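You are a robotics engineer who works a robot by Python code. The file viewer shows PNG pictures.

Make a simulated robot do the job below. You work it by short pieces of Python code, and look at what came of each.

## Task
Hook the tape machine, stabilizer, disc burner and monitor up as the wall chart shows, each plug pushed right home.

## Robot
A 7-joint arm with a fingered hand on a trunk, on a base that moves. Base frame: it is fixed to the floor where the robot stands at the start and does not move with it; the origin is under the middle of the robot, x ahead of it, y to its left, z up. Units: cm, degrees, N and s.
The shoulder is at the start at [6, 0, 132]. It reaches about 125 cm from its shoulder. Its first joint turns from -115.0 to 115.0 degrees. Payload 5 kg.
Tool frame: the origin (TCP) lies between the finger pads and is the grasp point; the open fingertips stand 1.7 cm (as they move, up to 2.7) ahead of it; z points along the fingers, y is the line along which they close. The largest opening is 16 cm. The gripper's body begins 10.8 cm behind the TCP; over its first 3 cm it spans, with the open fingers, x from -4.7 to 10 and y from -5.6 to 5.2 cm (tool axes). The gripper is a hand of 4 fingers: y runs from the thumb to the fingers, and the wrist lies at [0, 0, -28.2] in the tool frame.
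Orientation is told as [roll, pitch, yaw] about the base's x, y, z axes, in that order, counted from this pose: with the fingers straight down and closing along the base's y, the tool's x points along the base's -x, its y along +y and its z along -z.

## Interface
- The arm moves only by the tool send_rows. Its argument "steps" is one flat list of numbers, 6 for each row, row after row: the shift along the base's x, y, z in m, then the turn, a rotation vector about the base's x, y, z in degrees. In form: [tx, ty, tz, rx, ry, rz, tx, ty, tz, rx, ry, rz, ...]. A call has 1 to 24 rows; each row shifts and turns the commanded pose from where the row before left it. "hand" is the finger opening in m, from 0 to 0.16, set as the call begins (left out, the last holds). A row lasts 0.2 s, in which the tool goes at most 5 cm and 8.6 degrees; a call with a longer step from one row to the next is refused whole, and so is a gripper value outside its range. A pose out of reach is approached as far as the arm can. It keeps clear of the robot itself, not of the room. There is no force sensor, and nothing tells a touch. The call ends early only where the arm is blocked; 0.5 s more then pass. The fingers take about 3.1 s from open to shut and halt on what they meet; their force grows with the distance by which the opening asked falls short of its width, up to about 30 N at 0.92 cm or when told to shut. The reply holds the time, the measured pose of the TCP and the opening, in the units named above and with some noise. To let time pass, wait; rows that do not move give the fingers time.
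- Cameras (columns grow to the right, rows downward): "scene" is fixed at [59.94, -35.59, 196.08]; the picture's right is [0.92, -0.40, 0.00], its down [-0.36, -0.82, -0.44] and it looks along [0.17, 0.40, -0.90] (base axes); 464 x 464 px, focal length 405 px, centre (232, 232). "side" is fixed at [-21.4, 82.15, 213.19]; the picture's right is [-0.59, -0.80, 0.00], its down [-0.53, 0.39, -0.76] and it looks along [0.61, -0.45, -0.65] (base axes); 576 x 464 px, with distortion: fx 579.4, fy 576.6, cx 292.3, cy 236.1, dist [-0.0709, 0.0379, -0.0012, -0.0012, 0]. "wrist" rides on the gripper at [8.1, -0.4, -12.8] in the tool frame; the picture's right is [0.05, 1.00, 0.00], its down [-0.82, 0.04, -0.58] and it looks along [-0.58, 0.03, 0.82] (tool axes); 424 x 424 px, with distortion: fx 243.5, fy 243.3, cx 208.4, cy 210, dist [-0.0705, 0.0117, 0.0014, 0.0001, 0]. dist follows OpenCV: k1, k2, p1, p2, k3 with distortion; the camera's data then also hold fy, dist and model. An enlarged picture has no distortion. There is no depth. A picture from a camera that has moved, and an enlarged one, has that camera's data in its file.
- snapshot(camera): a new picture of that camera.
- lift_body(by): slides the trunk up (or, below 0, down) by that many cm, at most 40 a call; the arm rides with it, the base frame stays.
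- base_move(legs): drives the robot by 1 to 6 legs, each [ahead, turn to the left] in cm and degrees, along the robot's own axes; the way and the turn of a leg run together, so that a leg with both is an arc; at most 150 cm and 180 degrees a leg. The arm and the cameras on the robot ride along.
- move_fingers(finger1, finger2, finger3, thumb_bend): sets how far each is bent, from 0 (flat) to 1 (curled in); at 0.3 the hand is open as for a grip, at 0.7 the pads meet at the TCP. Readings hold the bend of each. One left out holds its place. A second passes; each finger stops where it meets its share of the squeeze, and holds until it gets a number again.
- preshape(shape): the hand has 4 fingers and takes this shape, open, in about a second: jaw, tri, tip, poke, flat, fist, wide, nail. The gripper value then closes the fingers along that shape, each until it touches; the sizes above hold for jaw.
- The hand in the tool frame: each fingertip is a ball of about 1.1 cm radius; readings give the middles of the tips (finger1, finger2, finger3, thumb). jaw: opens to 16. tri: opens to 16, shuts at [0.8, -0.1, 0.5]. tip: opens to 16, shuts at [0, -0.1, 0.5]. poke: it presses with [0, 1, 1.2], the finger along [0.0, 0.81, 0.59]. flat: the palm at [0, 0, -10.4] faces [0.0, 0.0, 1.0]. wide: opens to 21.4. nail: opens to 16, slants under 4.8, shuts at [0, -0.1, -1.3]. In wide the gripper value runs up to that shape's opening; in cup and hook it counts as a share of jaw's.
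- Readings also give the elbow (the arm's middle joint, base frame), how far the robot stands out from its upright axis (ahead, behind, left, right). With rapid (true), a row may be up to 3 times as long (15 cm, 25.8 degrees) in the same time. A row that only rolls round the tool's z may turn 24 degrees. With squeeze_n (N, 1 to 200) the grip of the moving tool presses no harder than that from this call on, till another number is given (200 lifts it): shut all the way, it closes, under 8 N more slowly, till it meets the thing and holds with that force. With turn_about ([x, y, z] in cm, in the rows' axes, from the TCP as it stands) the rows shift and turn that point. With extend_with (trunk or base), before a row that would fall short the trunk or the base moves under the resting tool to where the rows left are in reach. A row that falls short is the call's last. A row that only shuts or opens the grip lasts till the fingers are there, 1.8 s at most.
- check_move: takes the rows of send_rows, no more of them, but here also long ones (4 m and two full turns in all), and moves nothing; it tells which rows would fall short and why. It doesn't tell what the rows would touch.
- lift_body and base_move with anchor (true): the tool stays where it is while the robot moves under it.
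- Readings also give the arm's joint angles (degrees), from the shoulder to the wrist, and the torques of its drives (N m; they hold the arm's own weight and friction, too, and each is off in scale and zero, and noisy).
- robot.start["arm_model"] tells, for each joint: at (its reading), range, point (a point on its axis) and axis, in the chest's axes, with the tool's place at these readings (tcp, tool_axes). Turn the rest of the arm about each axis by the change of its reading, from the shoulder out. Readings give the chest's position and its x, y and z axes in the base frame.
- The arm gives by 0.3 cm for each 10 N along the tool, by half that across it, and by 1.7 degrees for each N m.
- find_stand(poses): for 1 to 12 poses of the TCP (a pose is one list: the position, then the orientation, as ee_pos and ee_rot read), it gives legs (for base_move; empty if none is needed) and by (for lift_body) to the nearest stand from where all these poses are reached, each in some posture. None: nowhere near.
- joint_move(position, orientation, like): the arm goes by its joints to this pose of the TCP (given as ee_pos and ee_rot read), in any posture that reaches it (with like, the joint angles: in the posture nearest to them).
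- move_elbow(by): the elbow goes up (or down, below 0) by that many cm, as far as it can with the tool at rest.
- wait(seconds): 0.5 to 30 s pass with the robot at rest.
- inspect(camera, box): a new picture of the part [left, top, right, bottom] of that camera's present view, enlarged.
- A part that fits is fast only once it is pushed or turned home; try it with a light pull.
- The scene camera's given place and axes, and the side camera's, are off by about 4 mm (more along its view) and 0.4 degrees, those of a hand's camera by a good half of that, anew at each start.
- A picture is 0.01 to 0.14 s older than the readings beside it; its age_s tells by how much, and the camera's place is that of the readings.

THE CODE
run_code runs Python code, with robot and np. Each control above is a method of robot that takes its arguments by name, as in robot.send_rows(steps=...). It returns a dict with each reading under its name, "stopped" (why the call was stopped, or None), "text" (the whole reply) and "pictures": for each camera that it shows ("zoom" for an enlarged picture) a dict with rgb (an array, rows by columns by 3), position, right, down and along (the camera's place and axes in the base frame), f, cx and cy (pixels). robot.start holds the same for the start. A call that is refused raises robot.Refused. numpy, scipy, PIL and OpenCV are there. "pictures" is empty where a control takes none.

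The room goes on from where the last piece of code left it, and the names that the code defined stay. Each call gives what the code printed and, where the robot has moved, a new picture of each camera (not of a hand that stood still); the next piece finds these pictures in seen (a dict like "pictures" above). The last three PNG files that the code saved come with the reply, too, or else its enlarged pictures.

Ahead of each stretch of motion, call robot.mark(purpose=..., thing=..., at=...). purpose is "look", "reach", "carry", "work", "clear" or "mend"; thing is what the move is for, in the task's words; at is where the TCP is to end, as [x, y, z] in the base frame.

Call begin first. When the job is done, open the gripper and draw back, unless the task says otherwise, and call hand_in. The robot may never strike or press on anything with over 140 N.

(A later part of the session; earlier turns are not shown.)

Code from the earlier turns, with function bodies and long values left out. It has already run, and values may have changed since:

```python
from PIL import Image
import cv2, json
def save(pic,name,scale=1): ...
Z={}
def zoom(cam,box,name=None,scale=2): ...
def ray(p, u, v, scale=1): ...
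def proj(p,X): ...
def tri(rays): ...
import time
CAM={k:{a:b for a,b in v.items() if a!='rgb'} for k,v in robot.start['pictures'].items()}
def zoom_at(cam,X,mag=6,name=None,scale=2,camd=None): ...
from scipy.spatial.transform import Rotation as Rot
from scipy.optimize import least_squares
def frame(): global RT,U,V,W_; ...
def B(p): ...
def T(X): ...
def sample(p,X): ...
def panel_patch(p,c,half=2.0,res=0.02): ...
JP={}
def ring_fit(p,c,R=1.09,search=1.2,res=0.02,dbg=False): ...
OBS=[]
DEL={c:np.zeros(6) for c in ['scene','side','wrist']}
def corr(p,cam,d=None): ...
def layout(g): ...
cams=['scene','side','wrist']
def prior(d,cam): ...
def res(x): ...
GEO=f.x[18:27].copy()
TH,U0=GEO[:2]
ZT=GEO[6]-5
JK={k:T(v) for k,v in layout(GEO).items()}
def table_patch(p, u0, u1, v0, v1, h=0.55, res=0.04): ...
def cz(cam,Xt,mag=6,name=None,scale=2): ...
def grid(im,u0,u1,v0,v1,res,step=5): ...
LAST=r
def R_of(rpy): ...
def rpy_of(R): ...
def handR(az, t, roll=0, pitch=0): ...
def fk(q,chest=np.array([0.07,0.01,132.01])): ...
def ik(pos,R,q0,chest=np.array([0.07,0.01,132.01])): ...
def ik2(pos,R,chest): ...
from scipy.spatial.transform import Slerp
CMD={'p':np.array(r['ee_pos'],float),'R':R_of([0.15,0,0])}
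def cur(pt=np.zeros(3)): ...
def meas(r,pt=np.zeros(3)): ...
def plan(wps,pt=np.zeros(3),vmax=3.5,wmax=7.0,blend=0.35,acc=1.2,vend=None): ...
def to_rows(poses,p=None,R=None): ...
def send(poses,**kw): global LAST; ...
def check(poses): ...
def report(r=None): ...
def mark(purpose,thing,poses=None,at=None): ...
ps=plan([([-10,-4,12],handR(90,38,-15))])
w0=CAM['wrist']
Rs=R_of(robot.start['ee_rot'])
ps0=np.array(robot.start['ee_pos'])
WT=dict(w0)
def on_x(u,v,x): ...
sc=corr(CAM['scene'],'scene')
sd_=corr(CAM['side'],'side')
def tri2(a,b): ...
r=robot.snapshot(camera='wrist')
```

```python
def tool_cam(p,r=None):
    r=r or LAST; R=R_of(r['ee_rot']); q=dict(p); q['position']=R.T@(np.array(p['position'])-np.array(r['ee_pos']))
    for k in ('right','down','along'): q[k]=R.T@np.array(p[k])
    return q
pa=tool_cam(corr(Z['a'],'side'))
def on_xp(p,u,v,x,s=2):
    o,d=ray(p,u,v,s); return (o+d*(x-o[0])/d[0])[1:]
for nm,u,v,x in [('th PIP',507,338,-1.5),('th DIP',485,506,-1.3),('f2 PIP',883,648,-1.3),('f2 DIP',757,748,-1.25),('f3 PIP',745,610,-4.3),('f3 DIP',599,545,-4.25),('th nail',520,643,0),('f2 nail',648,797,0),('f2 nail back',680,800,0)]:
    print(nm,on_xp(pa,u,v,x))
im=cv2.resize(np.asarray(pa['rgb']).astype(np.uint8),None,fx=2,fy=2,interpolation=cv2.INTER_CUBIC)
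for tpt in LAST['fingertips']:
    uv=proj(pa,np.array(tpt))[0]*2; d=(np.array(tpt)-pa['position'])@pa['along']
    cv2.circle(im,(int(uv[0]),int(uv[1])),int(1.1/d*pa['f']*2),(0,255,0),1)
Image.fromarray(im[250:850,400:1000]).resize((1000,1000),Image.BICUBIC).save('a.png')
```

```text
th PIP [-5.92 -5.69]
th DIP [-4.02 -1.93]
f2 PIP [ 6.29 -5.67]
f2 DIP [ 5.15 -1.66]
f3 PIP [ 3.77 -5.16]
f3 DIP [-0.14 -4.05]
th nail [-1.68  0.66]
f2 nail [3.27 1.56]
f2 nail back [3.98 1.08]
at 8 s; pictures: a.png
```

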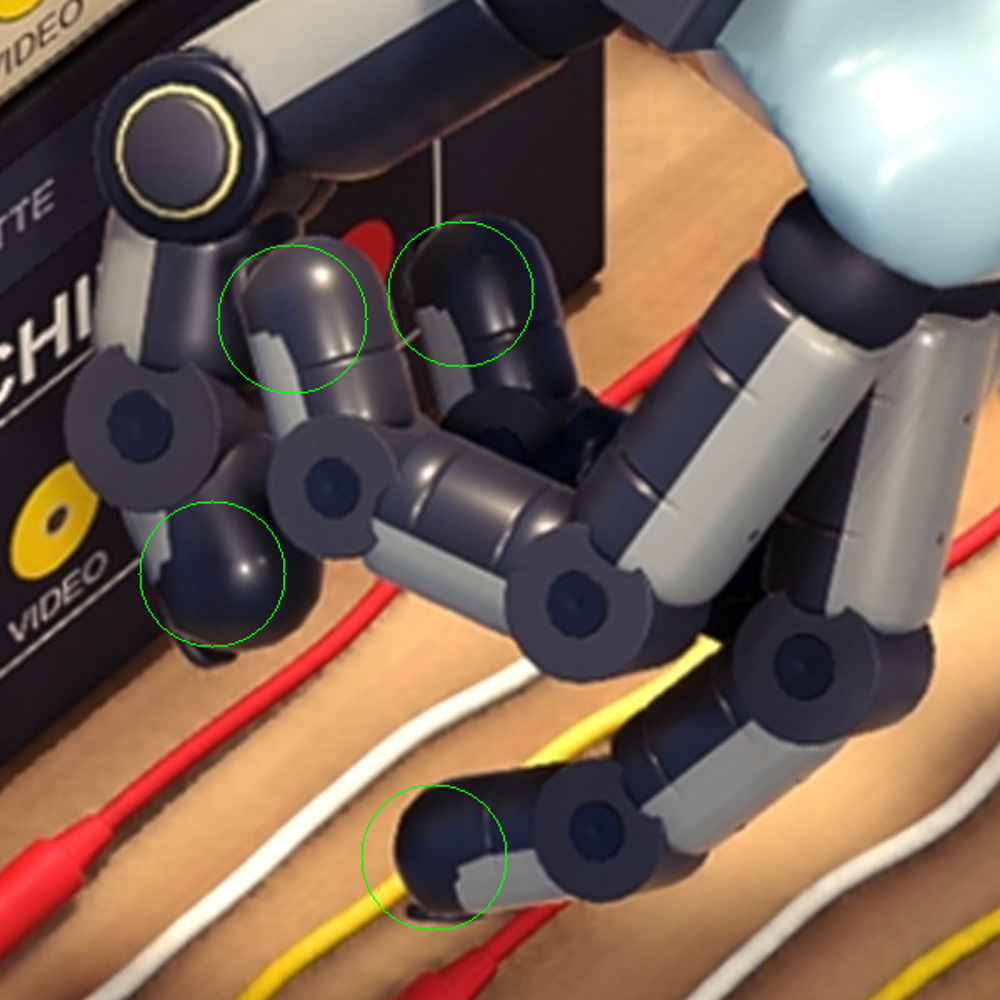

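```python
mark('reach','left plug of the inner white lead')
r=robot.move_fingers(finger2=0.785,thumb_bend=0.52); print(r['clock'],r['bend'],r['fingertips'])
for i in range(3):
    r=robot.wait(seconds=0.7); print(r['clock'],r['bend'],r['fingertips'])
LAST=r
cz('side',[-7,-7,15],6,'a')
```

```text
9.0 [1.0, 0.77, 1.0, 0.46] [[3.05, -2.45, -5.3], [0.04, -0.39, -0.65], [-3.01, -2.5, -5.26], [-0.04, -3.74, -0.32]]
9.7 [1.0, 0.78, 1.0, 0.46] [[3.05, -2.45, -5.3], [-0.03, -0.46, -0.6], [-3.01, -2.5, -5.26], [-0.04, -3.74, -0.32]]
10.4 [1.0, 0.78, 1.0, 0.46] [[3.05, -2.45, -5.3], [-0.03, -0.46, -0.6], [-3.01, -2.5, -5.26], [-0.04, -3.74, -0.32]]
11.1 [1.0, 0.78, 1.0, 0.46] [[3.05, -2.45, -5.3], [-0.03, -0.46, -0.6], [-3.01, -2.5, -5.26], [-0.04, -3.74, -0.32]]
at 11 s; pictures: scene, wrist, side, a.png
```

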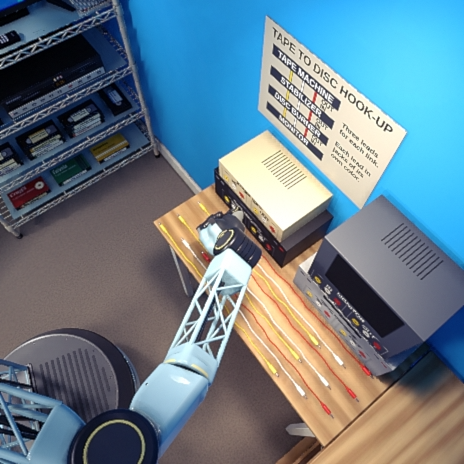

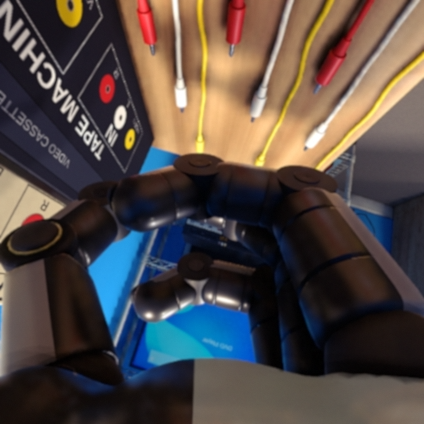

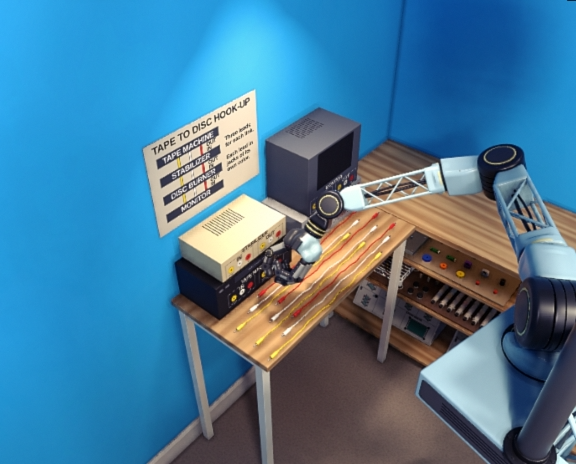

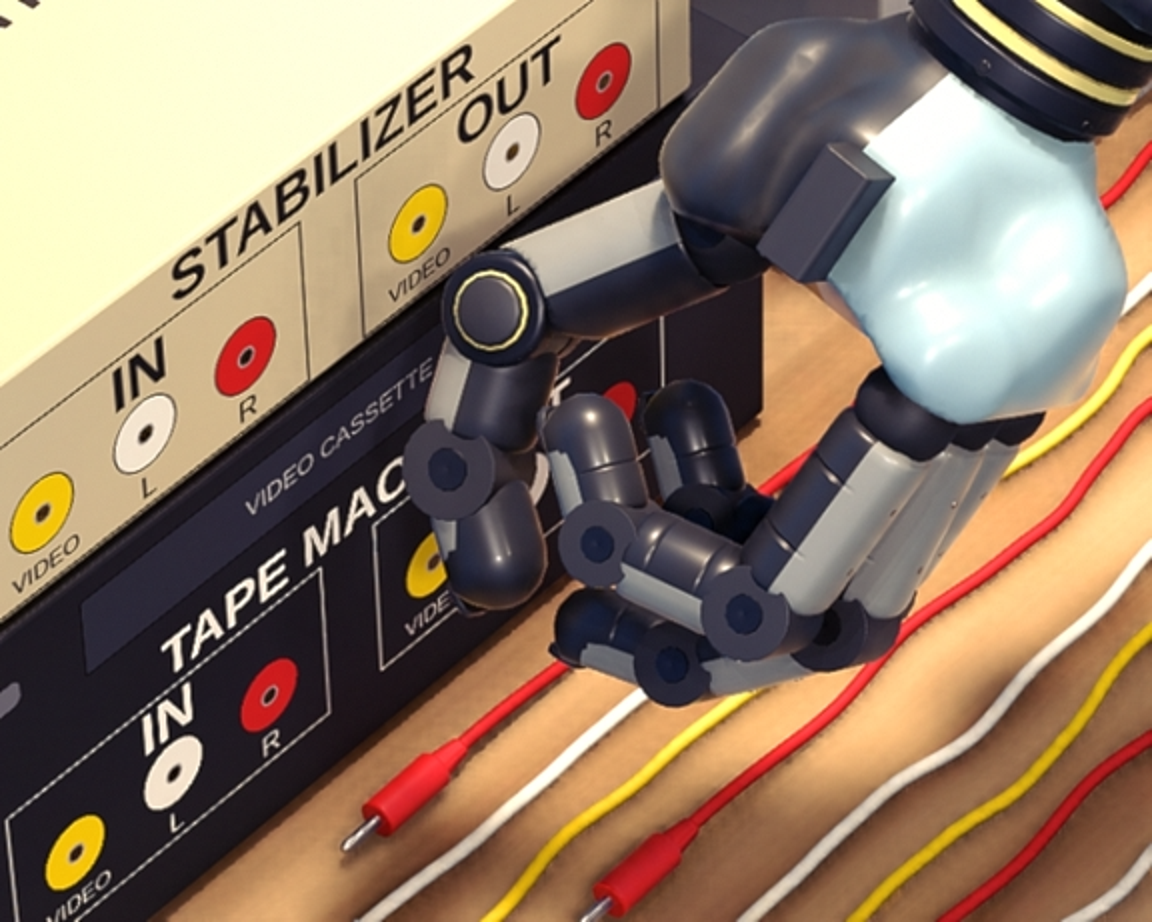

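```python
r=robot.move_fingers(thumb_bend=0.52); print(r['clock'],r['bend'],r['fingertips'],r['grip_width'])
r=robot.wait(seconds=0.7); print(r['text'])
LAST=r
```

```text
12.0 [1.0, 0.78, 1.0, 0.46] [[3.05, -2.45, -5.3], [-0.03, -0.46, -0.6], [-3.01, -2.5, -5.26], [-0.04, -3.74, -0.32]] 4.38
clock: 12.7
ee_pos: [77.11, 14.92, 92.04]
ee_rot: [-18.7, -36.3, 115.1]
grip_width: 4.38
shape: fingers
bend: [1.0, 0.78, 1.0, 0.46]
fingertips: [[3.05, -2.45, -5.3], [-0.03, -0.46, -0.6], [-3.01, -2.5, -5.26], [-0.04, -3.74, -0.32]]
joint angles: [45.4, 90.6, 69.1, 93.4, -55.7, 41.1, -172.3]
joint torques: [0.85, -39.99, 19.04, 0.6, 0.62, -0.77, -0.04]
elbow: [43.87, -32.89, 130.15]
trunk travel left (down, up): [-67.5, 31.5]
robot x, y, heading: [0.05, 0.01, 0.2]
stands out: [85.9, 31.0, 35.0, 41.9]
chest position: [-0.08, 0.08, 132.17]
chest axes: [[1.0, 0.0, -0.0001], [0.0, 1.0, 0.0001], [0.0001, -0.0001, 1.0]]
at 13 s; pictures: scene, wrist, side
```

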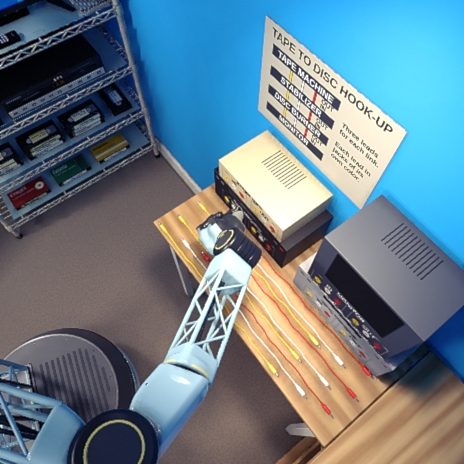

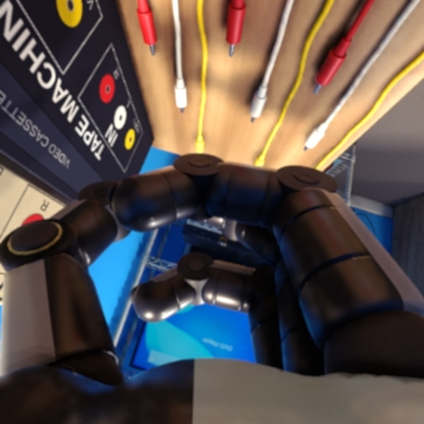

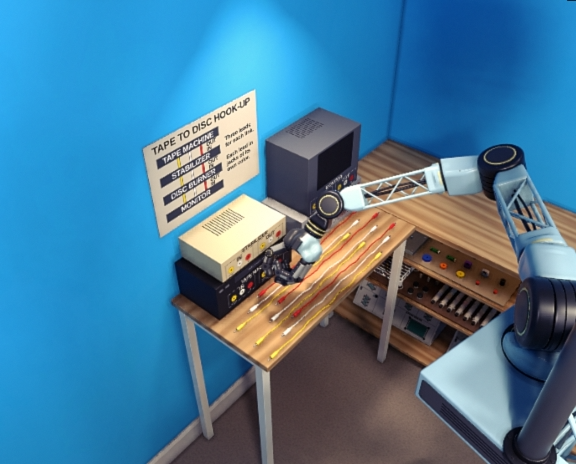

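```python
pa=tool_cam(cz('side',[-7,-7,15],6))
for nm,u,v,x in [('th PIP',490,310,-1.5),('th DIP',447,468,-1.3),('th base',735,225,-1.3),('f2 PIP',836,634,-1.3),('f2 DIP',672,663,-1.25),('f3 PIP',743,611,-4.3),('f3 DIP',597,546,-4.25),('f3 base',905,405,-3.6),('th nail',470,610,0),('f2 nail',552,657,0)]:
    print(nm,on_xp(pa,u,v,x))
wc={a:b for a,b in robot.snapshot(camera='wrist')['pictures']['wrist'].items() if a!='rgb'}
print(tool_cam(wc)); 
rows=[]
for k in ['TIY','TIW','TIR','TOY','SIR']:
    p=zoom_at('wrist',B(JK[k]),3,camd=wc); rows.append(panel_patch(corr(p,'wrist'),JK[k],2,0.02))
    f=ring_fit(corr(p,'wrist'),JK[k]); print(k,None if f is None else (f[0]-JK[k],np.round(f[1:],2)))
    JP['wrist2',k]=p
Image.fromarray(np.hstack(rows)).save('a.png')
```

```text
th PIP [-6.68 -5.98]
th DIP [-5.37 -2.07]
th base [ -2.78 -11.53]
f2 PIP [ 5.15 -5.2 ]
f2 DIP [ 2.19 -1.94]
f3 PIP [ 3.76 -5.13]
f3 DIP [-0.15 -4.01]
f3 base [  3.93 -11.38]
th nail [-3.22  0.83]
f2 nail [-0.78  0.38]
{'position': array([  8.24,  -0.47, -12.96]), 'right': array([ 0.05,  1.  , -0.  ]), 'down': array([-0.81,  0.04, -0.58]), 'along': array([-0.58,  0.03,  0.82]), 'f': 243.5, 'cx': 208.4, 'cy': 210.0, 'fy': 243.3, 'dist': array([-0.07,  0.01,  0.  ,  0.  ,  0.  ]), 'model': 'radial', 'age_s': 0.025}
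TIY (array([ 0.  , -0.47,  0.43]), array([1.06, 1.  , 0.01]))
TIW (array([ 0.  , -0.38,  0.42]), array([1.06, 1.  , 0.01]))
TIR (array([ 0.  , -0.29,  0.42]), array([1.05, 1.  , 0.  ]))
TOY (array([ 0.  , -0.14,  0.39]), array([1.05, 0.64, 0.  ]))
SIR None
at 13 s; pictures: a.png
```

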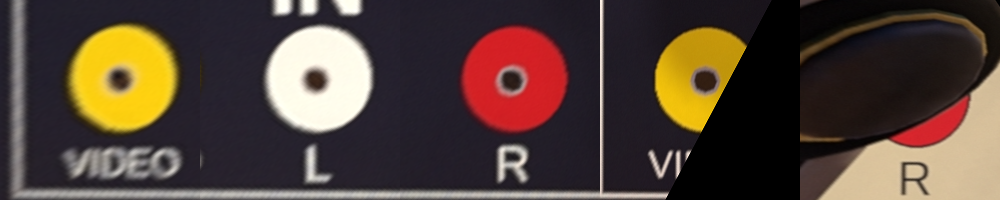

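```python
r=robot.move_fingers(thumb_bend=0.42); print(r['clock'],r['bend'],r['fingertips'],r['grip_width'])
r=robot.wait(seconds=0.6); print(r['clock'],r['bend'],r['fingertips'],r['grip_width'])
LAST=r
cz('side',[-7,-7,15],6,'a')
```

```text
13.8 [1.0, 0.78, 1.0, 0.39] [[3.05, -2.45, -5.3], [-0.03, -0.46, -0.6], [-3.01, -2.5, -5.26], [0.03, -5.85, 0.12]] 5.49
14.4 [1.0, 0.78, 1.0, 0.39] [[3.05, -2.45, -5.3], [-0.03, -0.46, -0.6], [-3.01, -2.5, -5.26], [0.01, -5.71, 0.22]] 5.46
at 14 s; pictures: scene, wrist, side, a.png
```

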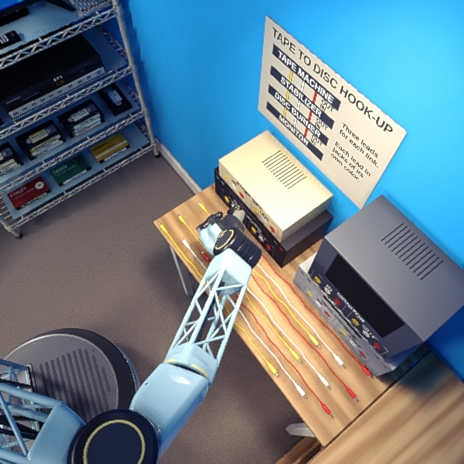

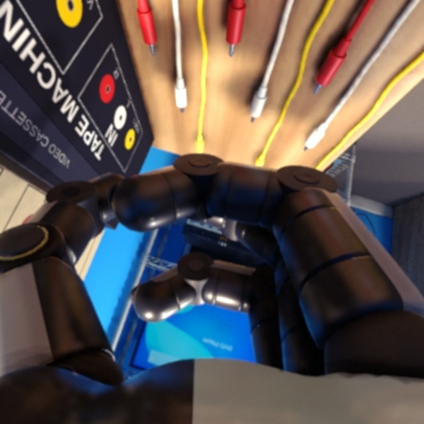

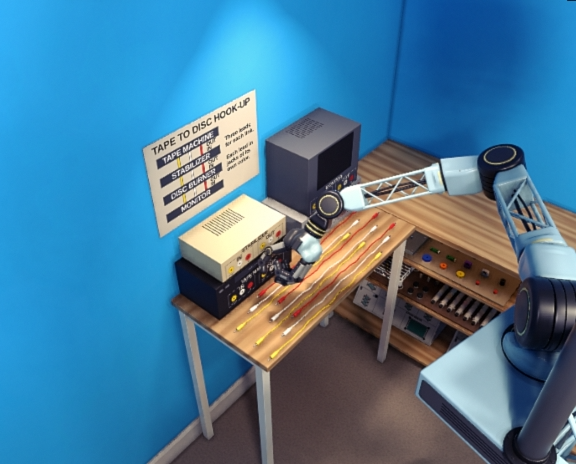

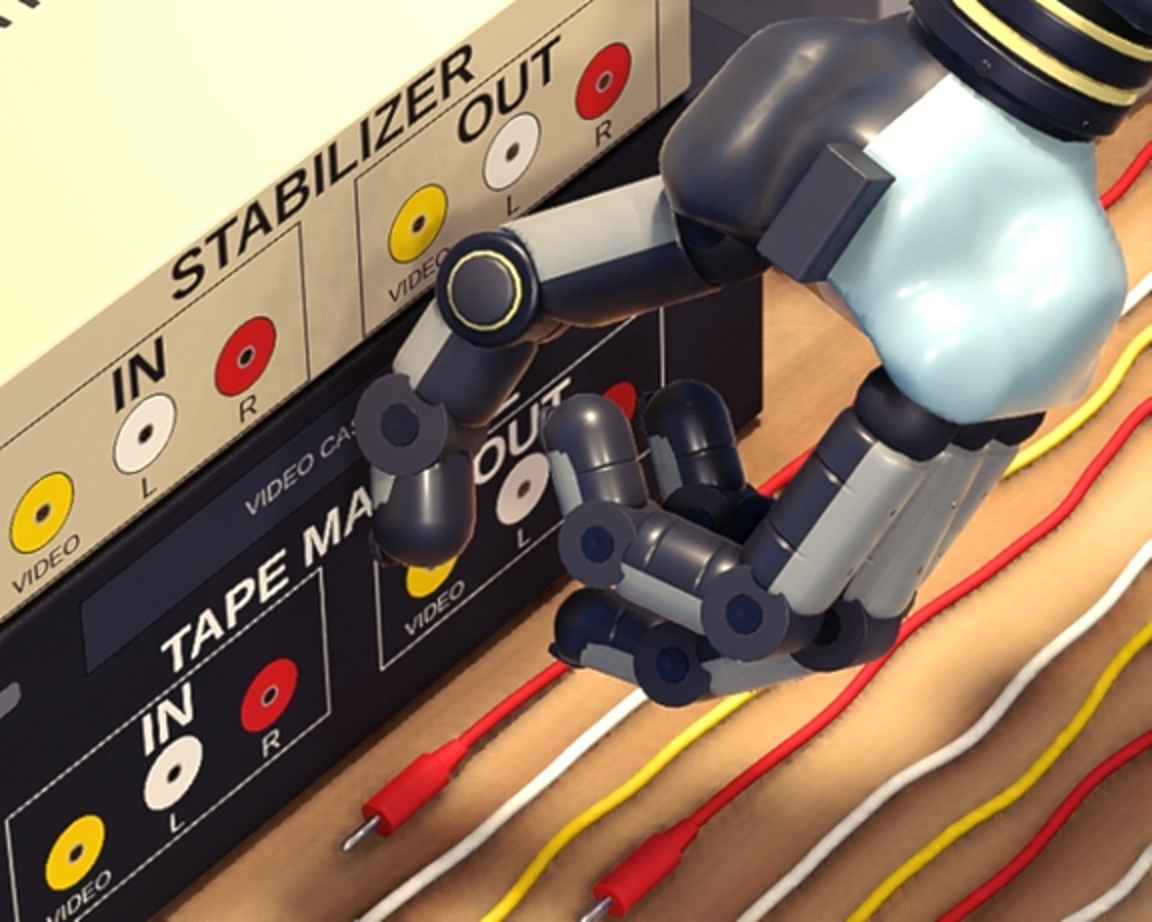

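```python
mark('reach','left plug of the inner yellow lead')
r=robot.move_fingers(finger2=0.655,thumb_bend=0.61); print(r['clock'],r['bend'],r['fingertips'],r['grip_width'])
r=robot.wait(seconds=0.8); print(r['clock'],r['bend'],r['fingertips'],r['grip_width'])
LAST=r
cz('side',[-7,-7,15],6,'a')
```

```text
15.5 [1.0, 0.65, 1.0, 0.62] [[3.05, -2.45, -5.3], [-0.02, 1.98, 0.56], [-3.01, -2.5, -5.26], [-0.01, -2.14, -0.43]] 4.26
16.3 [1.0, 0.65, 1.0, 0.62] [[3.05, -2.45, -5.3], [0.06, 2.0, 0.57], [-3.01, -2.5, -5.26], [-0.01, -1.96, -0.53]] 4.21
at 16 s; pictures: scene, wrist, side, a.png
```

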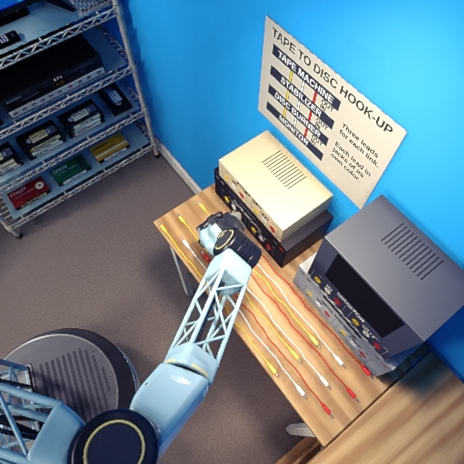

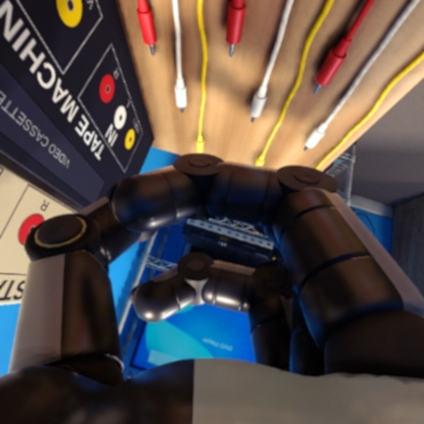

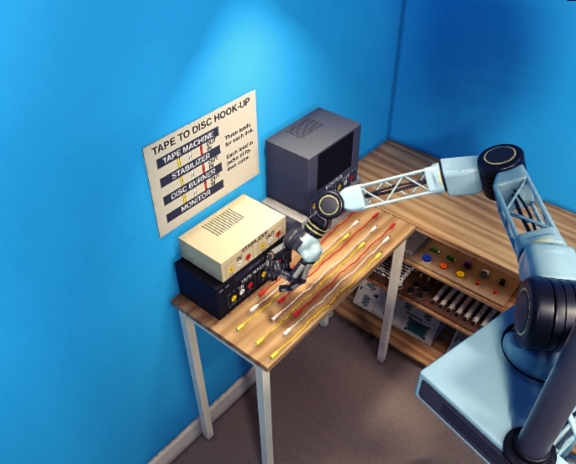

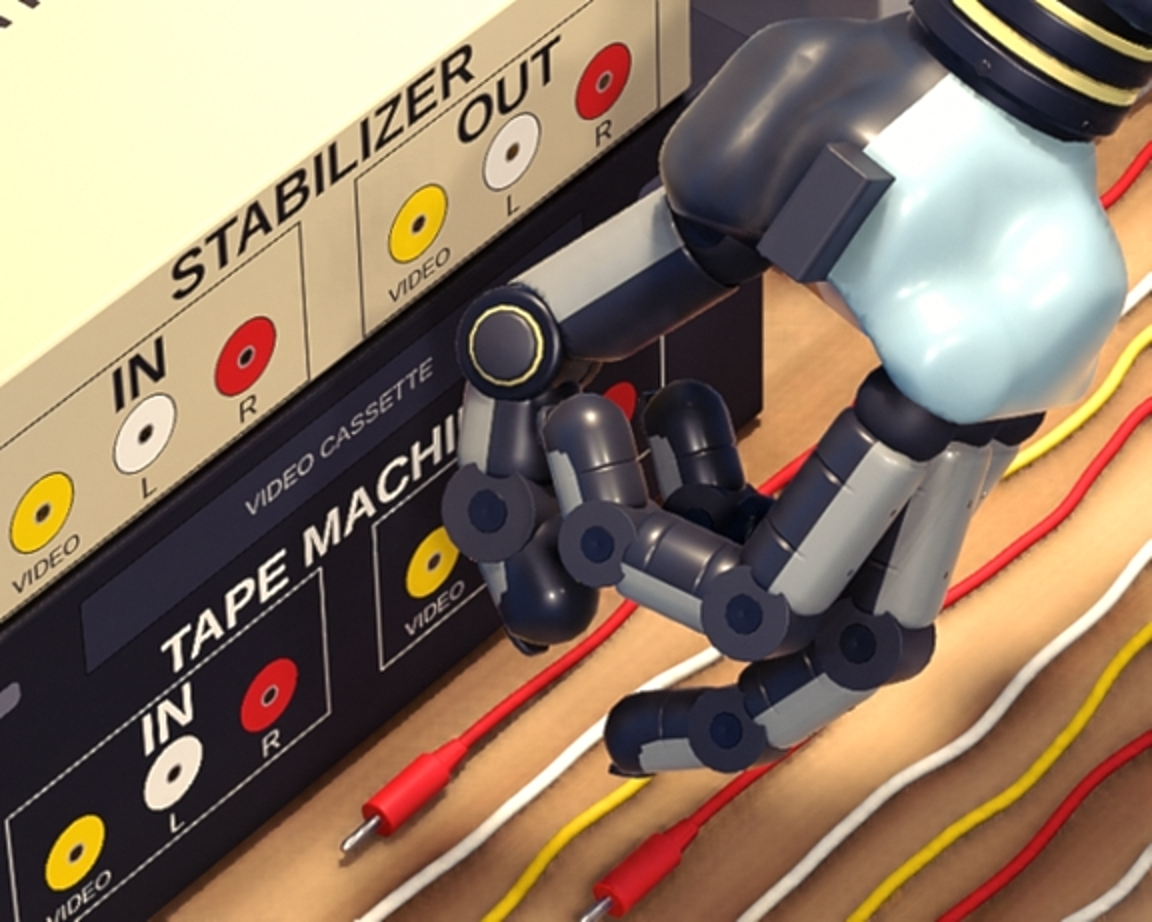

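```python
from scipy.optimize import minimize
L1,L2,L3=6.15,4.2,2.62
def finger_joints(tip,side,dip):
    # side +1: fingers, -1: thumb. gives base, PIP, DIP, tip in the tool frame
    base=np.array([3.5,-11.2]); y,z=tip[1]*side,tip[2]; d=np.radians(dip)
    Le=np.sqrt(L2**2+L3**2+2*L2*L3*np.cos(d)); off=np.arctan2(L3*np.sin(d),L2+L3*np.cos(d))
    w=np.array([y,z])-base; D=min(np.linalg.norm(w),L1+Le-1e-3); ang=np.arctan2(-w[0],w[1])
    a1=ang-np.arccos((L1**2+D**2-Le**2)/(2*L1*D)); P=base+L1*np.array([-np.sin(a1),np.cos(a1)])
    w2=np.array([y,z])-P; a2=np.arctan2(-w2[0],w2[1])-off; Dp=P+L2*np.array([-np.sin(a2),np.cos(a2)])
    return [np.array([tip[0],q[0]*side,q[1]]) for q in (base,P,Dp,np.array([y,z]))]
def hand_caps(tips):
    caps=[]
    for i,(side,dip,rr) in enumerate([(1,54,1.2),(1,21,1.15),(1,54,1.2),(-1,34,1.3)]):
        tp=np.array(tips[i],float); tp[0]=[3,0,-3,0][i]
        J=finger_joints(tp,side,dip)
        caps+=[(J[0],J[1],rr+0.15,'p%d'%i),(J[1],J[2],rr+0.05,'m%d'%i),(J[2],J[3],1.12,'d%d'%i)]
    for x in (-2.4,2.4):
        for y in (-2.9,2.7): caps.append((np.array([x,y,-13.3]),np.array([x*0.8,y*0.8,-15.]),2.6,'body'))
    caps+=[(np.array([0,0,-15.]),np.array([0,0,-28.2]),4.3,'wrist'),(np.array([4,-0.4,-14.]),np.array([8.4,-0.4,-13.]),1.9,'cam'),(np.array([-5,0,-12.8]),np.array([-5,0,-15.]),1.4,'box')]
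    return caps
for i,(s,d) in enumerate([(1,54),(1,21),(1,54),(-1,34)]): print(np.array(finger_joints(LAST['fingertips'][i],s,d))[:,1:].ravel())
def seg_ray_dist(o,D,a,b):
    # distance between segments o->o+D (N) and a->b
    e=b-a; w=o-a; A=(D*D).sum(1); Bq=D@e; Cq=e@e; Dq=D@w; E=e@w
    den=A*Cq-Bq*Bq+1e-12; t=np.clip((A*E-Bq*Dq)/den,0,1); s=np.clip((Bq*t-Dq)/A,0,1); t=np.clip((E+Bq*s)/Cq,0,1)
    return np.linalg.norm(o+s[:,None]*D-(a+t[:,None]*e),axis=1)
def world_caps(P,Rr,tips): return [(B(P+Rr@a),B(P+Rr@b),r,n) for a,b,r,n in hand_caps(tips)]
def visible(p,X,caps,margin=0.08):
    o=np.array(p['position']); D=X-o; ok=np.ones(len(X),bool)
    for a,b,r,n in caps or []:
        if n=='cam' and np.linalg.norm(o-b)<3: continue
        ok&=seg_ray_dist(o,D,a,b)>r+margin
    return ok
PL=dict(rb=0.535,Lb=2.4,rp=0.178,Lp=1.38,r1=0.35,r2=0.26,Lr=1.0)
def axis_of(az,el=0): 
    az,el=np.radians([az,el]); return np.array([np.cos(az)*np.cos(el),np.sin(az)*np.cos(el),np.sin(el)])
def plug_contour(p,S,a,pin=True):
    # S: centre of the shoulder, a: axis (table frame). gives contour points, outward normals (base), weights
    S=B(S); a=RT@a; d=S-np.array(p['position']); d/=np.linalg.norm(d)
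    n=np.cross(a,d); n/=np.linalg.norm(n); m=np.cross(n,a); 
    if m@d>0: m=-m          # m: toward the camera
    away=(a@d>0); X=[];N=[];Wt=[]
    for sg in (1,-1):
        for s in np.linspace(-PL['Lb']+0.08,-0.08,14): X.append(S+s*a+sg*PL['rb']*n); N.append(sg*n); Wt.append(1)
        for s in np.linspace(0.15,0.9,4): X.append(S-(PL['Lb']+s)*a+sg*(PL['r1']+(PL['r2']-PL['r1'])*s)*n); N.append(sg*n); Wt.append(0.5)
        if pin:
            for s in np.linspace(0.1,PL['Lp']-0.18,9):
                hid=away and s*np.sqrt(1-(a@d)**2)/max(a@d,1e-3)<PL['rb']
                X.append(S+s*a+sg*PL['rp']*n); N.append(sg*n); Wt.append(0 if hid else 1)
    ap=a-(a@d)*d; ap/=np.linalg.norm(ap)
    for ph in np.linspace(-1.25,1.25,9):
        rad=np.sin(ph)*n+np.cos(ph)*m*(1 if away else -1); tan=np.cos(ph)*n-np.sin(ph)*m*(1 if away else -1)
        nn=np.cross(tan,d); nn/=np.linalg.norm(nn); nn*=np.sign(nn@ap)
        X.append(S+PL['rb']*rad); N.append(nn); Wt.append(1.2)
        rad2=np.sin(ph)*n-np.cos(ph)*m*(1 if away else -1)
        tan2=np.cos(ph)*n+np.sin(ph)*m*(1 if away else -1); nn=np.cross(tan2,d); nn/=np.linalg.norm(nn); nn*=-np.sign(nn@ap)
        X.append(S-PL['Lb']*a+PL['rb']*rad2); N.append(nn); Wt.append(1.0 if abs(ph)>0.6 else 0)
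    if pin:
        for ph in np.linspace(-1,1,5):
            nn=np.cos(ph)*ap+np.sin(ph)*n; X.append(S+(PL['Lp']-PL['rp'])*a+PL['rp']*nn); N.append(nn); Wt.append(1.2)
    return np.array(X),np.array(N),np.array(Wt,float)
def grads(p,sig_cm,dist):
    key=('g',round(sig_cm,3))
    if key not in p:
        I=cv2.cvtColor(np.asarray(p['rgb']).astype(np.uint8),cv2.COLOR_RGB2LAB).astype(np.float32); I[...,1:]*=1.6
        ppc=p['f']/dist; s=max(0.7,sig_cm*ppc); G=cv2.GaussianBlur(I,(0,0),s)
        p[key]=np.dstack([cv2.Sobel(G,cv2.CV_32F,1,0,ksize=3),cv2.Sobel(G,cv2.CV_32F,0,1,ksize=3)])/8*s*2.5
    return p[key]
def edge_score(p,X,N,Wt,sig):
    g=grads(p,sig,np.linalg.norm(X[0]-p['position']))
    uv=proj(p,X); n2=proj(p,X+0.01*N)-uv; n2/=np.linalg.norm(n2,axis=1)[:,None]+1e-12
    x=np.clip(uv[:,0]-0.5,0,g.shape[1]-1.001); y=np.clip(uv[:,1]-0.5,0,g.shape[0]-1.001); i=x.astype(int); j=y.astype(int); fx=(x-i)[:,None]; fy=(y-j)[:,None]
    v=g[j,i]*(1-fx)*(1-fy)+g[j,i+1]*fx*(1-fy)+g[j+1,i]*(1-fx)*fy+g[j+1,i+1]*fx*fy
    gn=np.linalg.norm(v[:,:3]*n2[:,:1]+v[:,3:]*n2[:,1:],axis=1); gt=np.linalg.norm(-v[:,:3]*n2[:,1:]+v[:,3:]*n2[:,:1],axis=1)
    e=np.maximum(gn-0.7*gt,0)
    return float((Wt*e/(e+40)).sum())
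def fit_generic(pics,build,x0,steps,caps=None,starts=25,seed=0,pin=True):
    rng=np.random.default_rng(seed); x0=np.array(x0,float); steps=np.array(steps,float)
    def masks(x): return [visible(p,plug_contour(p,*build(x),pin)[0],caps) for p in pics]
    M=masks(x0)
    def sc(z,sig):
        S,a=build(x0+z*steps); t=0
        for p,mk in zip(pics,M):
            X,N,Wt=plug_contour(p,S,a,pin); t+=edge_score(p,X,N,Wt*mk,sig)
        return -t
    zs=np.vstack([np.zeros(len(x0)),rng.normal(size=(starts*8,len(x0)))*0.7]); v=[sc(z,0.07) for z in zs]
    best=[]
    for i in np.argsort(v)[:4]:
        s=minimize(sc,zs[i],args=(0.07,),method='Nelder-Mead',options=dict(initial_simplex=zs[i]+np.vstack([np.zeros(len(x0)),0.3*np.eye(len(x0))]),xatol=0.02,fatol=0.02)); best.append((sc(s.x,0.035),s.x))
    z=min(best,key=lambda t:t[0])[1]; M=masks(x0+z*steps)
    s=minimize(sc,z,args=(0.03,),method='Nelder-Mead',options=dict(initial_simplex=z+np.vstack([np.zeros(len(x0)),0.1*np.eye(len(x0))]),xatol=0.005,fatol=0.005))
    return x0+s.x*steps,-s.fun
def fit_table(pics,u,v,az,caps=None,st=(0.3,0.3,6)):
    return fit_generic(pics,lambda x:(np.array([x[0],x[1],HP]),axis_of(x[2])),[u,v,az],st,caps)
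HP=0.535
def crop(p,Xt,half_cm,size,draw=()):
    c=proj(p,B(Xt))[0]; hp=half_cm*p['f']/np.linalg.norm(B(Xt)-p['position']); s=size/(2*hp)
    M=np.array([[s,0,size/2-s*c[0]+0.5*s-0.5],[0,s,size/2-s*c[1]+0.5*s-0.5]])
    im=cv2.warpAffine(np.asarray(p['rgb']).astype(np.uint8),M,(size,size),flags=cv2.INTER_CUBIC)
    for X,col in draw:
        if len(X)==0: continue
        for q in (proj(p,X)-c)*s+size/2-0.5: cv2.circle(im,(int(round(q[0]*8)),int(round(q[1]*8))),9,col,-1,cv2.LINE_AA,3)
    return im
def plug_draw(p,S,a,caps=None,pin=True):
    X,N,Wt=plug_contour(p,S,a,pin); return X[(Wt>0)&visible(p,X,caps)]
PG={'r1L':(-2.2,-4.3,90),'w1L':(-4.45,2.25,90),'y1L':(-6.5,10.3,90),'r2L':(-8.75,-6.0,90),'w2L':(-11.9,0.7,90),'y2L':(-14.5,10.6,90),'r3L':(-15.9,-4.8,90),'w3L':(-18.25,2.8,90),'y3L':(-20.9,11.6,90),
'r1R':(-0.75,-60.8,-90),'w1R':(-4.75,-54.3,-90),'y1R':(-6.5,-46.3,-90),'r2R':(-7.9,-62.5,-90),'w2R':(-11.6,-55.9,-90),'y2R':(-13.3,-46,-90),'r3R':(-15.9,-61.3,-90),'w3R':(-18.25,-53.8,-90),'y3R':(-20.6,-45,-90)}
t0=time.time(); ims=[]; FIT={}
for k in ['y1L','y2L','y3L','w3L','r1R','w1R','y1R','r3R','y3R']:
    u,v,az=PG[k]; row=[]
    for cam in ('scene','side'):
        p=zoom_at(cam,B([u,v,0.5]),6); pc=corr(p,cam); x,s=fit_table([pc],u,v,az); FIT[cam,k]=(p,B([x[0],x[1],HP]),x[2])
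        print(k,cam,x,round(s,1),end=' | '); row.append(crop(pc,[u,v-np.sign(az),0.5],3,160,[(plug_draw(pc,np.array([x[0],x[1],HP]),axis_of(x[2])),(0,255,0))]))
    print(); ims.append(np.vstack(row))
Image.fromarray(np.hstack(ims)).save('a.png'); print(time.time()-t0)
```

```text
[  3.5  -11.2    3.66  -5.05  -0.33  -3.76  -2.45  -5.3 ]
[  3.5  -11.2    5.25  -5.3    3.75  -1.38   2.     0.57]
[  3.5  -11.2    3.62  -5.05  -0.37  -3.73  -2.5   -5.26]
[ -3.5  -11.2   -6.07  -5.61  -4.23  -1.84  -1.96  -0.53]
y1L scene [-6.49 10.14 90.1 ] 34.6 | y1L side [-6.43 10.08 88.83] 31.8 | 
y2L scene [-14.5   10.43  91.49] 35.2 | y2L side [-14.43  10.37  89.86] 31.7 | 
y3L scene [-20.91  11.45  90.52] 35.2 | y3L side [-20.86  11.37  89.2 ] 32.2 | 
w3L scene [-18.26   2.65  90.26] 35.1 | w3L side [-18.2    2.6   88.92] 32.4 | 
r1R scene [ -0.73 -60.77 -88.77] 30.9 | r1R side [ -1.12 -59.98 -94.4 ] 12.2 | 
w1R scene [ -4.76 -54.3  -90.6 ] 36.7 | w1R side [ -4.73 -54.34 -90.46] 35.2 | 
y1R scene [ -6.49 -46.28 -90.05] 35.5 | y1R side [ -6.49 -46.32 -90.24] 34.8 | 
r3R scene [-15.89 -61.27 -90.19] 33.4 | r3R side [-15.88 -61.29 -90.25] 32.0 | 
y3R scene [-20.62 -44.97 -90.05] 36.2 | y3R side [-20.61 -45.03 -89.87] 34.8 | 
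44.767478227615356
at 16 s; pictures: a.png
```

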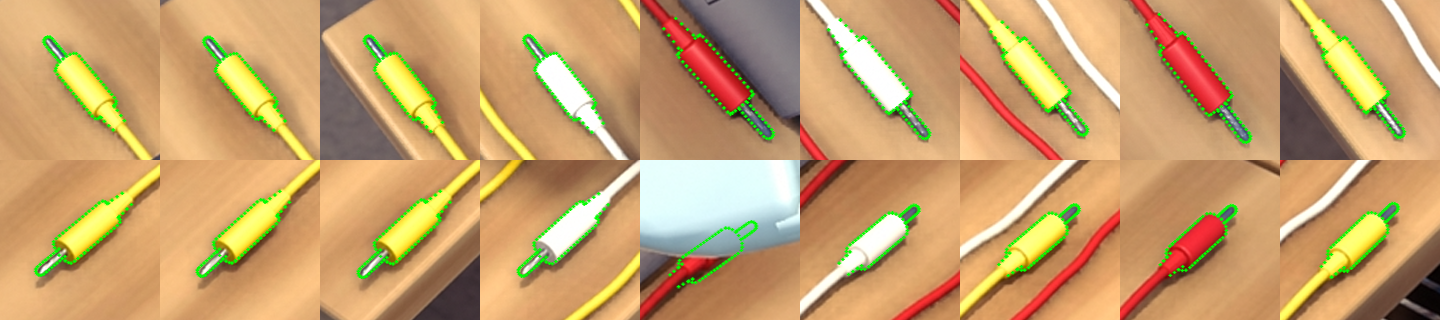

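```python
def wrist_cam(): return {a:b for a,b in robot.snapshot(camera='wrist')['pictures']['wrist'].items() if a!='rgb'}
wc=wrist_cam()
VOBS=[]   # (cam, view id, key, picture, uv)
for cam,k,p,uv in OBS: VOBS.append((cam,0,k,p,uv))
for k in ['TIY','TIW','TIR','TOY']:
    p=JP['wrist2',k]; f=ring_fit(p,JK[k]); VOBS.append(('wrist',1,k,p,proj(p,B(f[0]))[0]))
ims=[]
for k in ['w1L','w2L','w3L','r1L','r2L','r3L','y1L','y2L','y3L']:
    u,v,az=PG[k]; v-=0.16; PG[k]=(u,v,az)
    lst=[('side',0,zoom_at('side',B([u,v,0.5]),6)),('wrist',0,Z['w_left'])]
    if k[0]!='y': lst.append(('wrist',1,zoom_at('wrist',B([u,v-1,0.5]),4,camd=wc)))
    if k in ('y1L','y2L','y3L','w3L'): lst.append(('scene',0,FIT['scene',k][0]))
    for cam,vid,p in lst:
        pc=corr(p,cam); x,s=fit_table([pc],u,v,az,st=(0.35,0.5 if vid else 0.3,2))
        print(k,cam,vid,x,round(s,1),end=' | ')
        if vid==1: ims.append(crop(pc,[u,v-1,0.5],2.5,200,[(plug_draw(pc,np.array([x[0],x[1],HP]),axis_of(x[2])),(0,255,0))]))
        if s>20: VOBS.append((cam,vid,k,p,proj(pc,B([x[0],x[1]-0.8,HP]))[0]))
    print()
for (cam,k),(p,X,az) in FIT.items():
    if k.endswith('R') and k!='r1R': VOBS.append((cam,0,k,p,proj(corr(p,cam),X+0.8*V)[0]))
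Image.fromarray(np.hstack(ims)).save('a.png')
```

```text
w1L side 0 [-4.38  2.05 88.8 ] 33.1 | w1L wrist 0 [-4.4   2.13 89.6 ] 30.7 | w1L wrist 1 [-4.1   2.46 89.46] 36.3 | 
w2L side 0 [-11.86   0.49  89.41] 32.3 | w2L wrist 0 [-11.88   0.58  90.72] 31.0 | w2L wrist 1 [-11.64   0.89  90.17] 34.1 | 
w3L side 0 [-18.2    2.6   88.94] 32.4 | w3L wrist 0 [-18.22   2.64  89.39] 29.3 | w3L wrist 1 [-18.06   2.98  89.92] 32.3 | w3L scene 0 [-18.26   2.65  90.26] 35.1 | 
r1L side 0 [-2.14 -4.42 90.7 ] 29.2 | r1L wrist 0 [-2.15 -4.42 91.01] 27.1 | r1L wrist 1 [-1.85 -4.15 91.36] 34.9 | 
r2L side 0 [-8.79 -6.13 92.16] 25.5 | r2L wrist 0 [-8.72 -6.12 90.56] 28.9 | r2L wrist 1 [-8.47 -5.88 90.99] 30.8 | 
r3L side 0 [-15.9   -4.93  91.18] 27.3 | r3L wrist 0 [-15.88  -4.88  89.87] 29.3 | r3L wrist 1 [-15.66  -4.63  89.85] 29.6 | 
y1L side 0 [-6.44 10.1  88.93] 31.8 | y1L wrist 0 [-6.45 10.16 90.13] 29.4 | y1L scene 0 [-6.49 10.14 90.09] 34.6 | 
y2L side 0 [-14.45  10.36  89.91] 32.2 | y2L wrist 0 [-14.46  10.43  90.82] 30.4 | y2L scene 0 [-14.5   10.43  91.49] 35.2 | 
y3L side 0 [-20.86  11.38  89.22] 32.1 | y3L wrist 0 [-20.88  11.46  89.83] 31.6 | y3L scene 0 [-20.91  11.45  90.51] 35.2 |
at 16 s; pictures: a.png
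```

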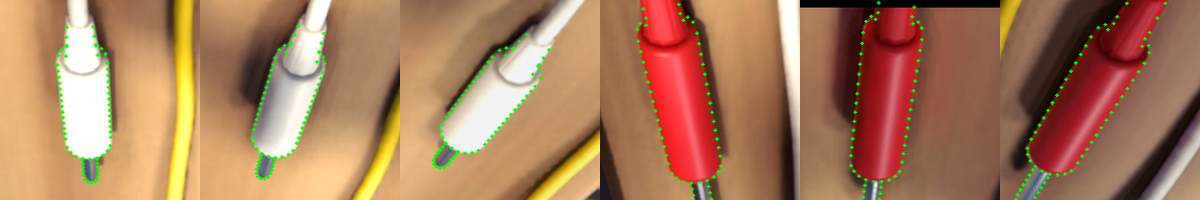

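```python
def ball_fit(p,Xb,link_dir,r=1.1,span=1.45,caps=None):
    # Xb: expected centre (base); link_dir: direction of the last link (base). gives the pixel of the centre
    d=Xb-np.array(p['position']); d/=np.linalg.norm(d); e1=link_dir-(link_dir@d)*d; e1/=np.linalg.norm(e1); e2=np.cross(d,e1)
    ph=np.linspace(-span,span,40); N=np.cos(ph)[:,None]*e1+np.sin(ph)[:,None]*e2
    X2=np.vstack([-s*e1+sg*r*e2 for sg in(1,-1) for s in (0.1,0.3,0.5)]); N2=np.vstack([sg*e2 for sg in(1,-1) for s in range(3)])
    def sc(x,sig): return -edge_score(p,Xb+x[0]*e1+x[1]*e2+np.vstack([r*N,X2]),np.vstack([N,N2]),np.ones(46),sig)
    g=[(sc((a,b),0.06),a,b) for a in np.arange(-.7,.71,.1) for b in np.arange(-.7,.71,.1)]
    x=minimize(sc,min(g)[1:],args=(0.03,),method='Nelder-Mead',options=dict(initial_simplex=np.array(min(g)[1:])+np.array([[0,0],[.05,0],[0,.05]]))).x
    C=Xb+x[0]*e1+x[1]*e2
    return C,-sc(x,0.03),C+r*N
def hand_points(r):
    P,Rr=meas(r); out=[]
    for i,(side,dip) in enumerate([(1,54),(1,21),(1,54),(-1,34)]):
        tp=np.array(r['fingertips'][i],float); tp[0]=[3,0,-3,0][i]; J=finger_joints(tp,side,dip)
        out.append((B(P+Rr@tp),RT@Rr@(J[3]-J[2])))
    return out
p=zoom_at('side',B([-9,-5,13]),6); pc=corr(p,'side'); dr=[]; HOBS=[]
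for i,(Xb,ld) in enumerate(hand_points(LAST)):
    for rr in (1.0,1.05,1.1):
        C,s,pts=ball_fit(pc,Xb,ld,rr); print(i,rr,T(C)-T(Xb),round(s,1),end=' | ')
    print(); dr.append((pts,(0,255,0))); HOBS.append(('side',p,proj(pc,C)[0],Xb))
Image.fromarray(crop(pc,[-9,-5,13],8,700,dr)).save('a.png')
```

```text
0 1.0 [-0.25 -0.31  0.08] 9.4 | 0 1.05 [-0.24 -0.25  0.03] 10.8 | 0 1.1 [ 0.03 -0.08  0.09] 10.2 | 
1 1.0 [-0.26 -0.23 -0.  ] 26.4 | 1 1.05 [-0.32 -0.26 -0.02] 26.8 | 1 1.1 [-0.36 -0.3  -0.01] 25.3 | 
2 1.0 [-0.13 -0.27  0.12] 16.3 | 2 1.05 [-0.18 -0.26  0.08] 16.8 | 2 1.1 [-0.22 -0.23  0.03] 16.7 | 
3 1.0 [-0.42 -0.28 -0.08] 18.1 | 3 1.05 [-0.37 -0.28 -0.05] 18.4 | 3 1.1 [-0.37  0.05 -0.28] 17.5 |
at 16 s; pictures: a.png
```

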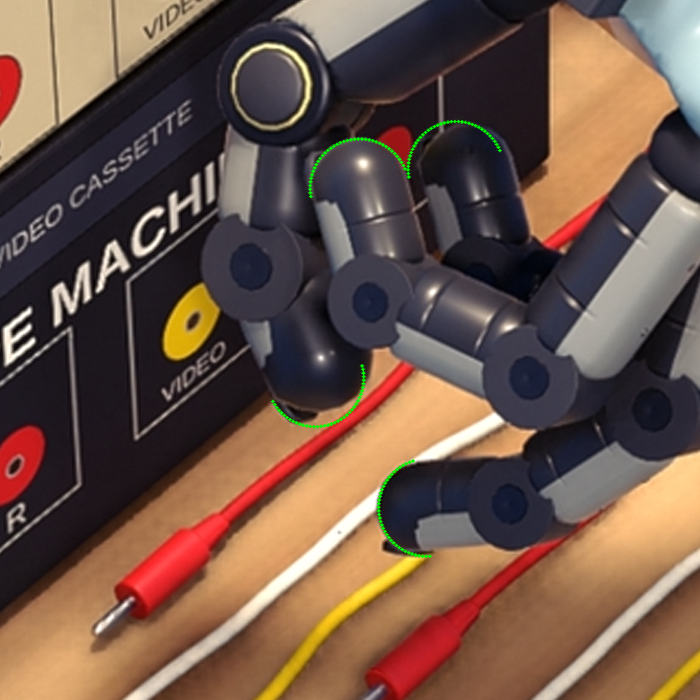

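```python
HOBS=[HOBS[1],HOBS[2]]
def run_ba(verbose=True):
    global GEO,TH,U0,ZT,JK,PB,HP
    keys=sorted({o[2] for o in VOBS if o[2] not in JK}); views=sorted({o[1] for o in VOBS if o[0]=='wrist'})
    P0=np.array([B([PG[k][0],PG[k][1]-np.sign(PG[k][2])*0.8,0])[:2] if k not in PB else PB[k][:2] for k in keys])
    nv=len(views); nh=len(HOBS)
    def res(x):
        L=layout(x[18:27]); hp=x[27]; dv=x[28:28+6*nv].reshape(-1,6); P=x[28+6*nv:].reshape(-1,2); r=[]
        for i,k in enumerate(keys): L[k]=np.r_[P[i],hp]
        for cam,vid,k,p,uv in VOBS:
            i=cams.index(cam); d=x[6*i:6*i+6]+(dv[views.index(vid)] if cam=='wrist' else 0); q=corr(p,cam,d)
            dist=np.linalg.norm(L[k]-q['position'])
            r+=list((proj(q,L[k])[0]-uv)/p['f']*dist/(0.015 if k in JK else 0.03))
        for cam,p,uv,Xb in HOBS:
            i=cams.index(cam); q=corr(p,cam,x[6*i:6*i+6]); r+=list((proj(q,Xb)[0]-uv)/p['f']*np.linalg.norm(Xb-q['position'])/0.13)
        r+=list((dv/np.r_[[SV]*3,[np.radians(0.06)]*3]).ravel())
        for i,c in enumerate(cams): r+=list(prior(x[6*i:6*i+6],c))
        return np.array(r)
    x0=np.r_[DEL['scene'],DEL['side'],DEL['wrist'],GEO,ZT+HP,np.zeros(6*nv),P0.ravel()]
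    f=least_squares(res,x0,loss='soft_l1',x_scale='jac'); sd=np.sqrt(np.diag(np.linalg.inv(f.jac.T@f.jac)))
    for i,c in enumerate(cams): DEL[c]=f.x[6*i:6*i+6].copy(); print(c,f.x[6*i:6*i+3],np.degrees(f.x[6*i+3:6*i+6]))
    GEO=f.x[18:27].copy(); TH,U0=GEO[:2]; ZT=GEO[6]-5; frame(); JK={k:T(v) for k,v in layout(GEO).items()}
    print(np.degrees(TH),GEO[1:],'sd',sd[19:27],'plug h',f.x[27]-ZT,'rms',np.std(f.fun[:2*len(VOBS)]),'hand',f.fun[2*len(VOBS):2*len(VOBS)+2*nh]*0.13)
    dv=f.x[28:28+6*nv].reshape(-1,6); print('views',np.c_[dv[:,:3],np.degrees(dv[:,3:])])
    for k,p in zip(keys,f.x[28+6*nv:].reshape(-1,2)): PB[k]=np.r_[p,f.x[27]]
PB={}; SV=0.06
run_ba()
for k in PB: print(k,T(PB[k]))
print('cmd',cur()[0],'meas',meas(LAST)[0])
```

```text
scene [ 0.19 -0.37  0.79] [-0.06  0.1  -0.03]
side [-0.06 -0.08  0.1 ] [-0.1   0.03  0.1 ]
wrist [ 0.13 -0.    0.07] [ 0.    0.16 -0.  ]
13.80568947712538 [ 88.69   4.4  -34.5   13.57   3.59  85.1   97.08  97.07] sd [0.07 0.13 0.16 0.04 0.01 0.11 0.09 0.09] plug h 0.6042701412244753 rms 0.3924198147676481 hand [-0.25 -0.02 -0.09  0.02]
views [[ 0.01  0.03 -0.02 -0.05  0.01 -0.  ]
 [ 0.01 -0.03  0.03  0.05  0.01  0.  ]]
r1L [-2.2  -5.08  0.6 ]
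r2L [-8.76 -6.79  0.6 ]
r3L [-15.87  -5.57   0.6 ]
r3R [-15.87 -60.22   0.6 ]
w1L [-4.43  1.42  0.6 ]
w1R [ -4.76 -53.28   0.6 ]
w2L [-11.89  -0.14   0.6 ]
w3L [-18.22   1.93   0.6 ]
y1L [-6.48  9.42  0.6 ]
y1R [ -6.5  -45.28   0.6 ]
y2L [-14.47   9.69   0.6 ]
y3L [-20.87  10.71   0.6 ]
y3R [-20.6  -43.98   0.6 ]
cmd [-10.11  -4.08  11.94] meas [-10.26  -3.9   11.94]
at 16 s; pictures: none, as the robot has not moved
```

```python
HP=0.604
for k in ['w1L','w2L','r2L','r3L','r1L']:
    pics=[corr(p,c) for c,v,kk,p,uv in VOBS if kk==k and (c=='side' or v==1)]
    pics.append(corr(zoom_at('wrist',PB[k],5,camd=wc),'wrist'))
    S0=T(PB[k])+[0,0.8,0]
    def sc(x):
        PL.update(rb=x[5],Lb=x[6],rp=x[7],Lp=x[8],r1=x[9])
        return -sum(edge_score(p,*plug_contour(p,x[:3],axis_of(x[3],x[4])),0.02) for p in pics)
    x0=np.r_[S0,90,0,0.52,2.4,0.178,1.38,0.35]; st=np.r_[.05,.05,.05,1,1,.03,.06,.02,.06,.03]
    s=minimize(sc,x0,method='Nelder-Mead',options=dict(initial_simplex=x0+np.vstack([np.zeros(10),np.diag(st)]),xatol=0.003,fatol=0.003,maxfev=900))
    print(k,np.round(s.x,3).tolist(),round(s.fun,1))
```

```text
w1L [-4.446, 2.181, 0.648, 89.985, 1.204, 0.546, 2.266, 0.105, 1.363, 0.402] -105.3
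w2L [-11.891, 0.647, 0.635, 90.361, 1.234, 0.551, 2.283, 0.103, 1.37, 0.404] -101.9
r2L [-8.751, -5.983, 0.626, 91.365, 1.933, 0.54, 2.323, 0.09, 1.367, 0.402] -89.3
r3L [-15.874, -4.773, 0.635, 90.03, 1.492, 0.547, 2.298, 0.101, 1.38, 0.408] -86.5
r1L [-2.199, -4.263, 0.622, 92.041, 1.34, 0.538, 2.322, 0.16, 1.343, 0.408] -95.4
at 16 s; pictures: 160_zoom.png, 161_zoom.png, 162_zoom.png
```

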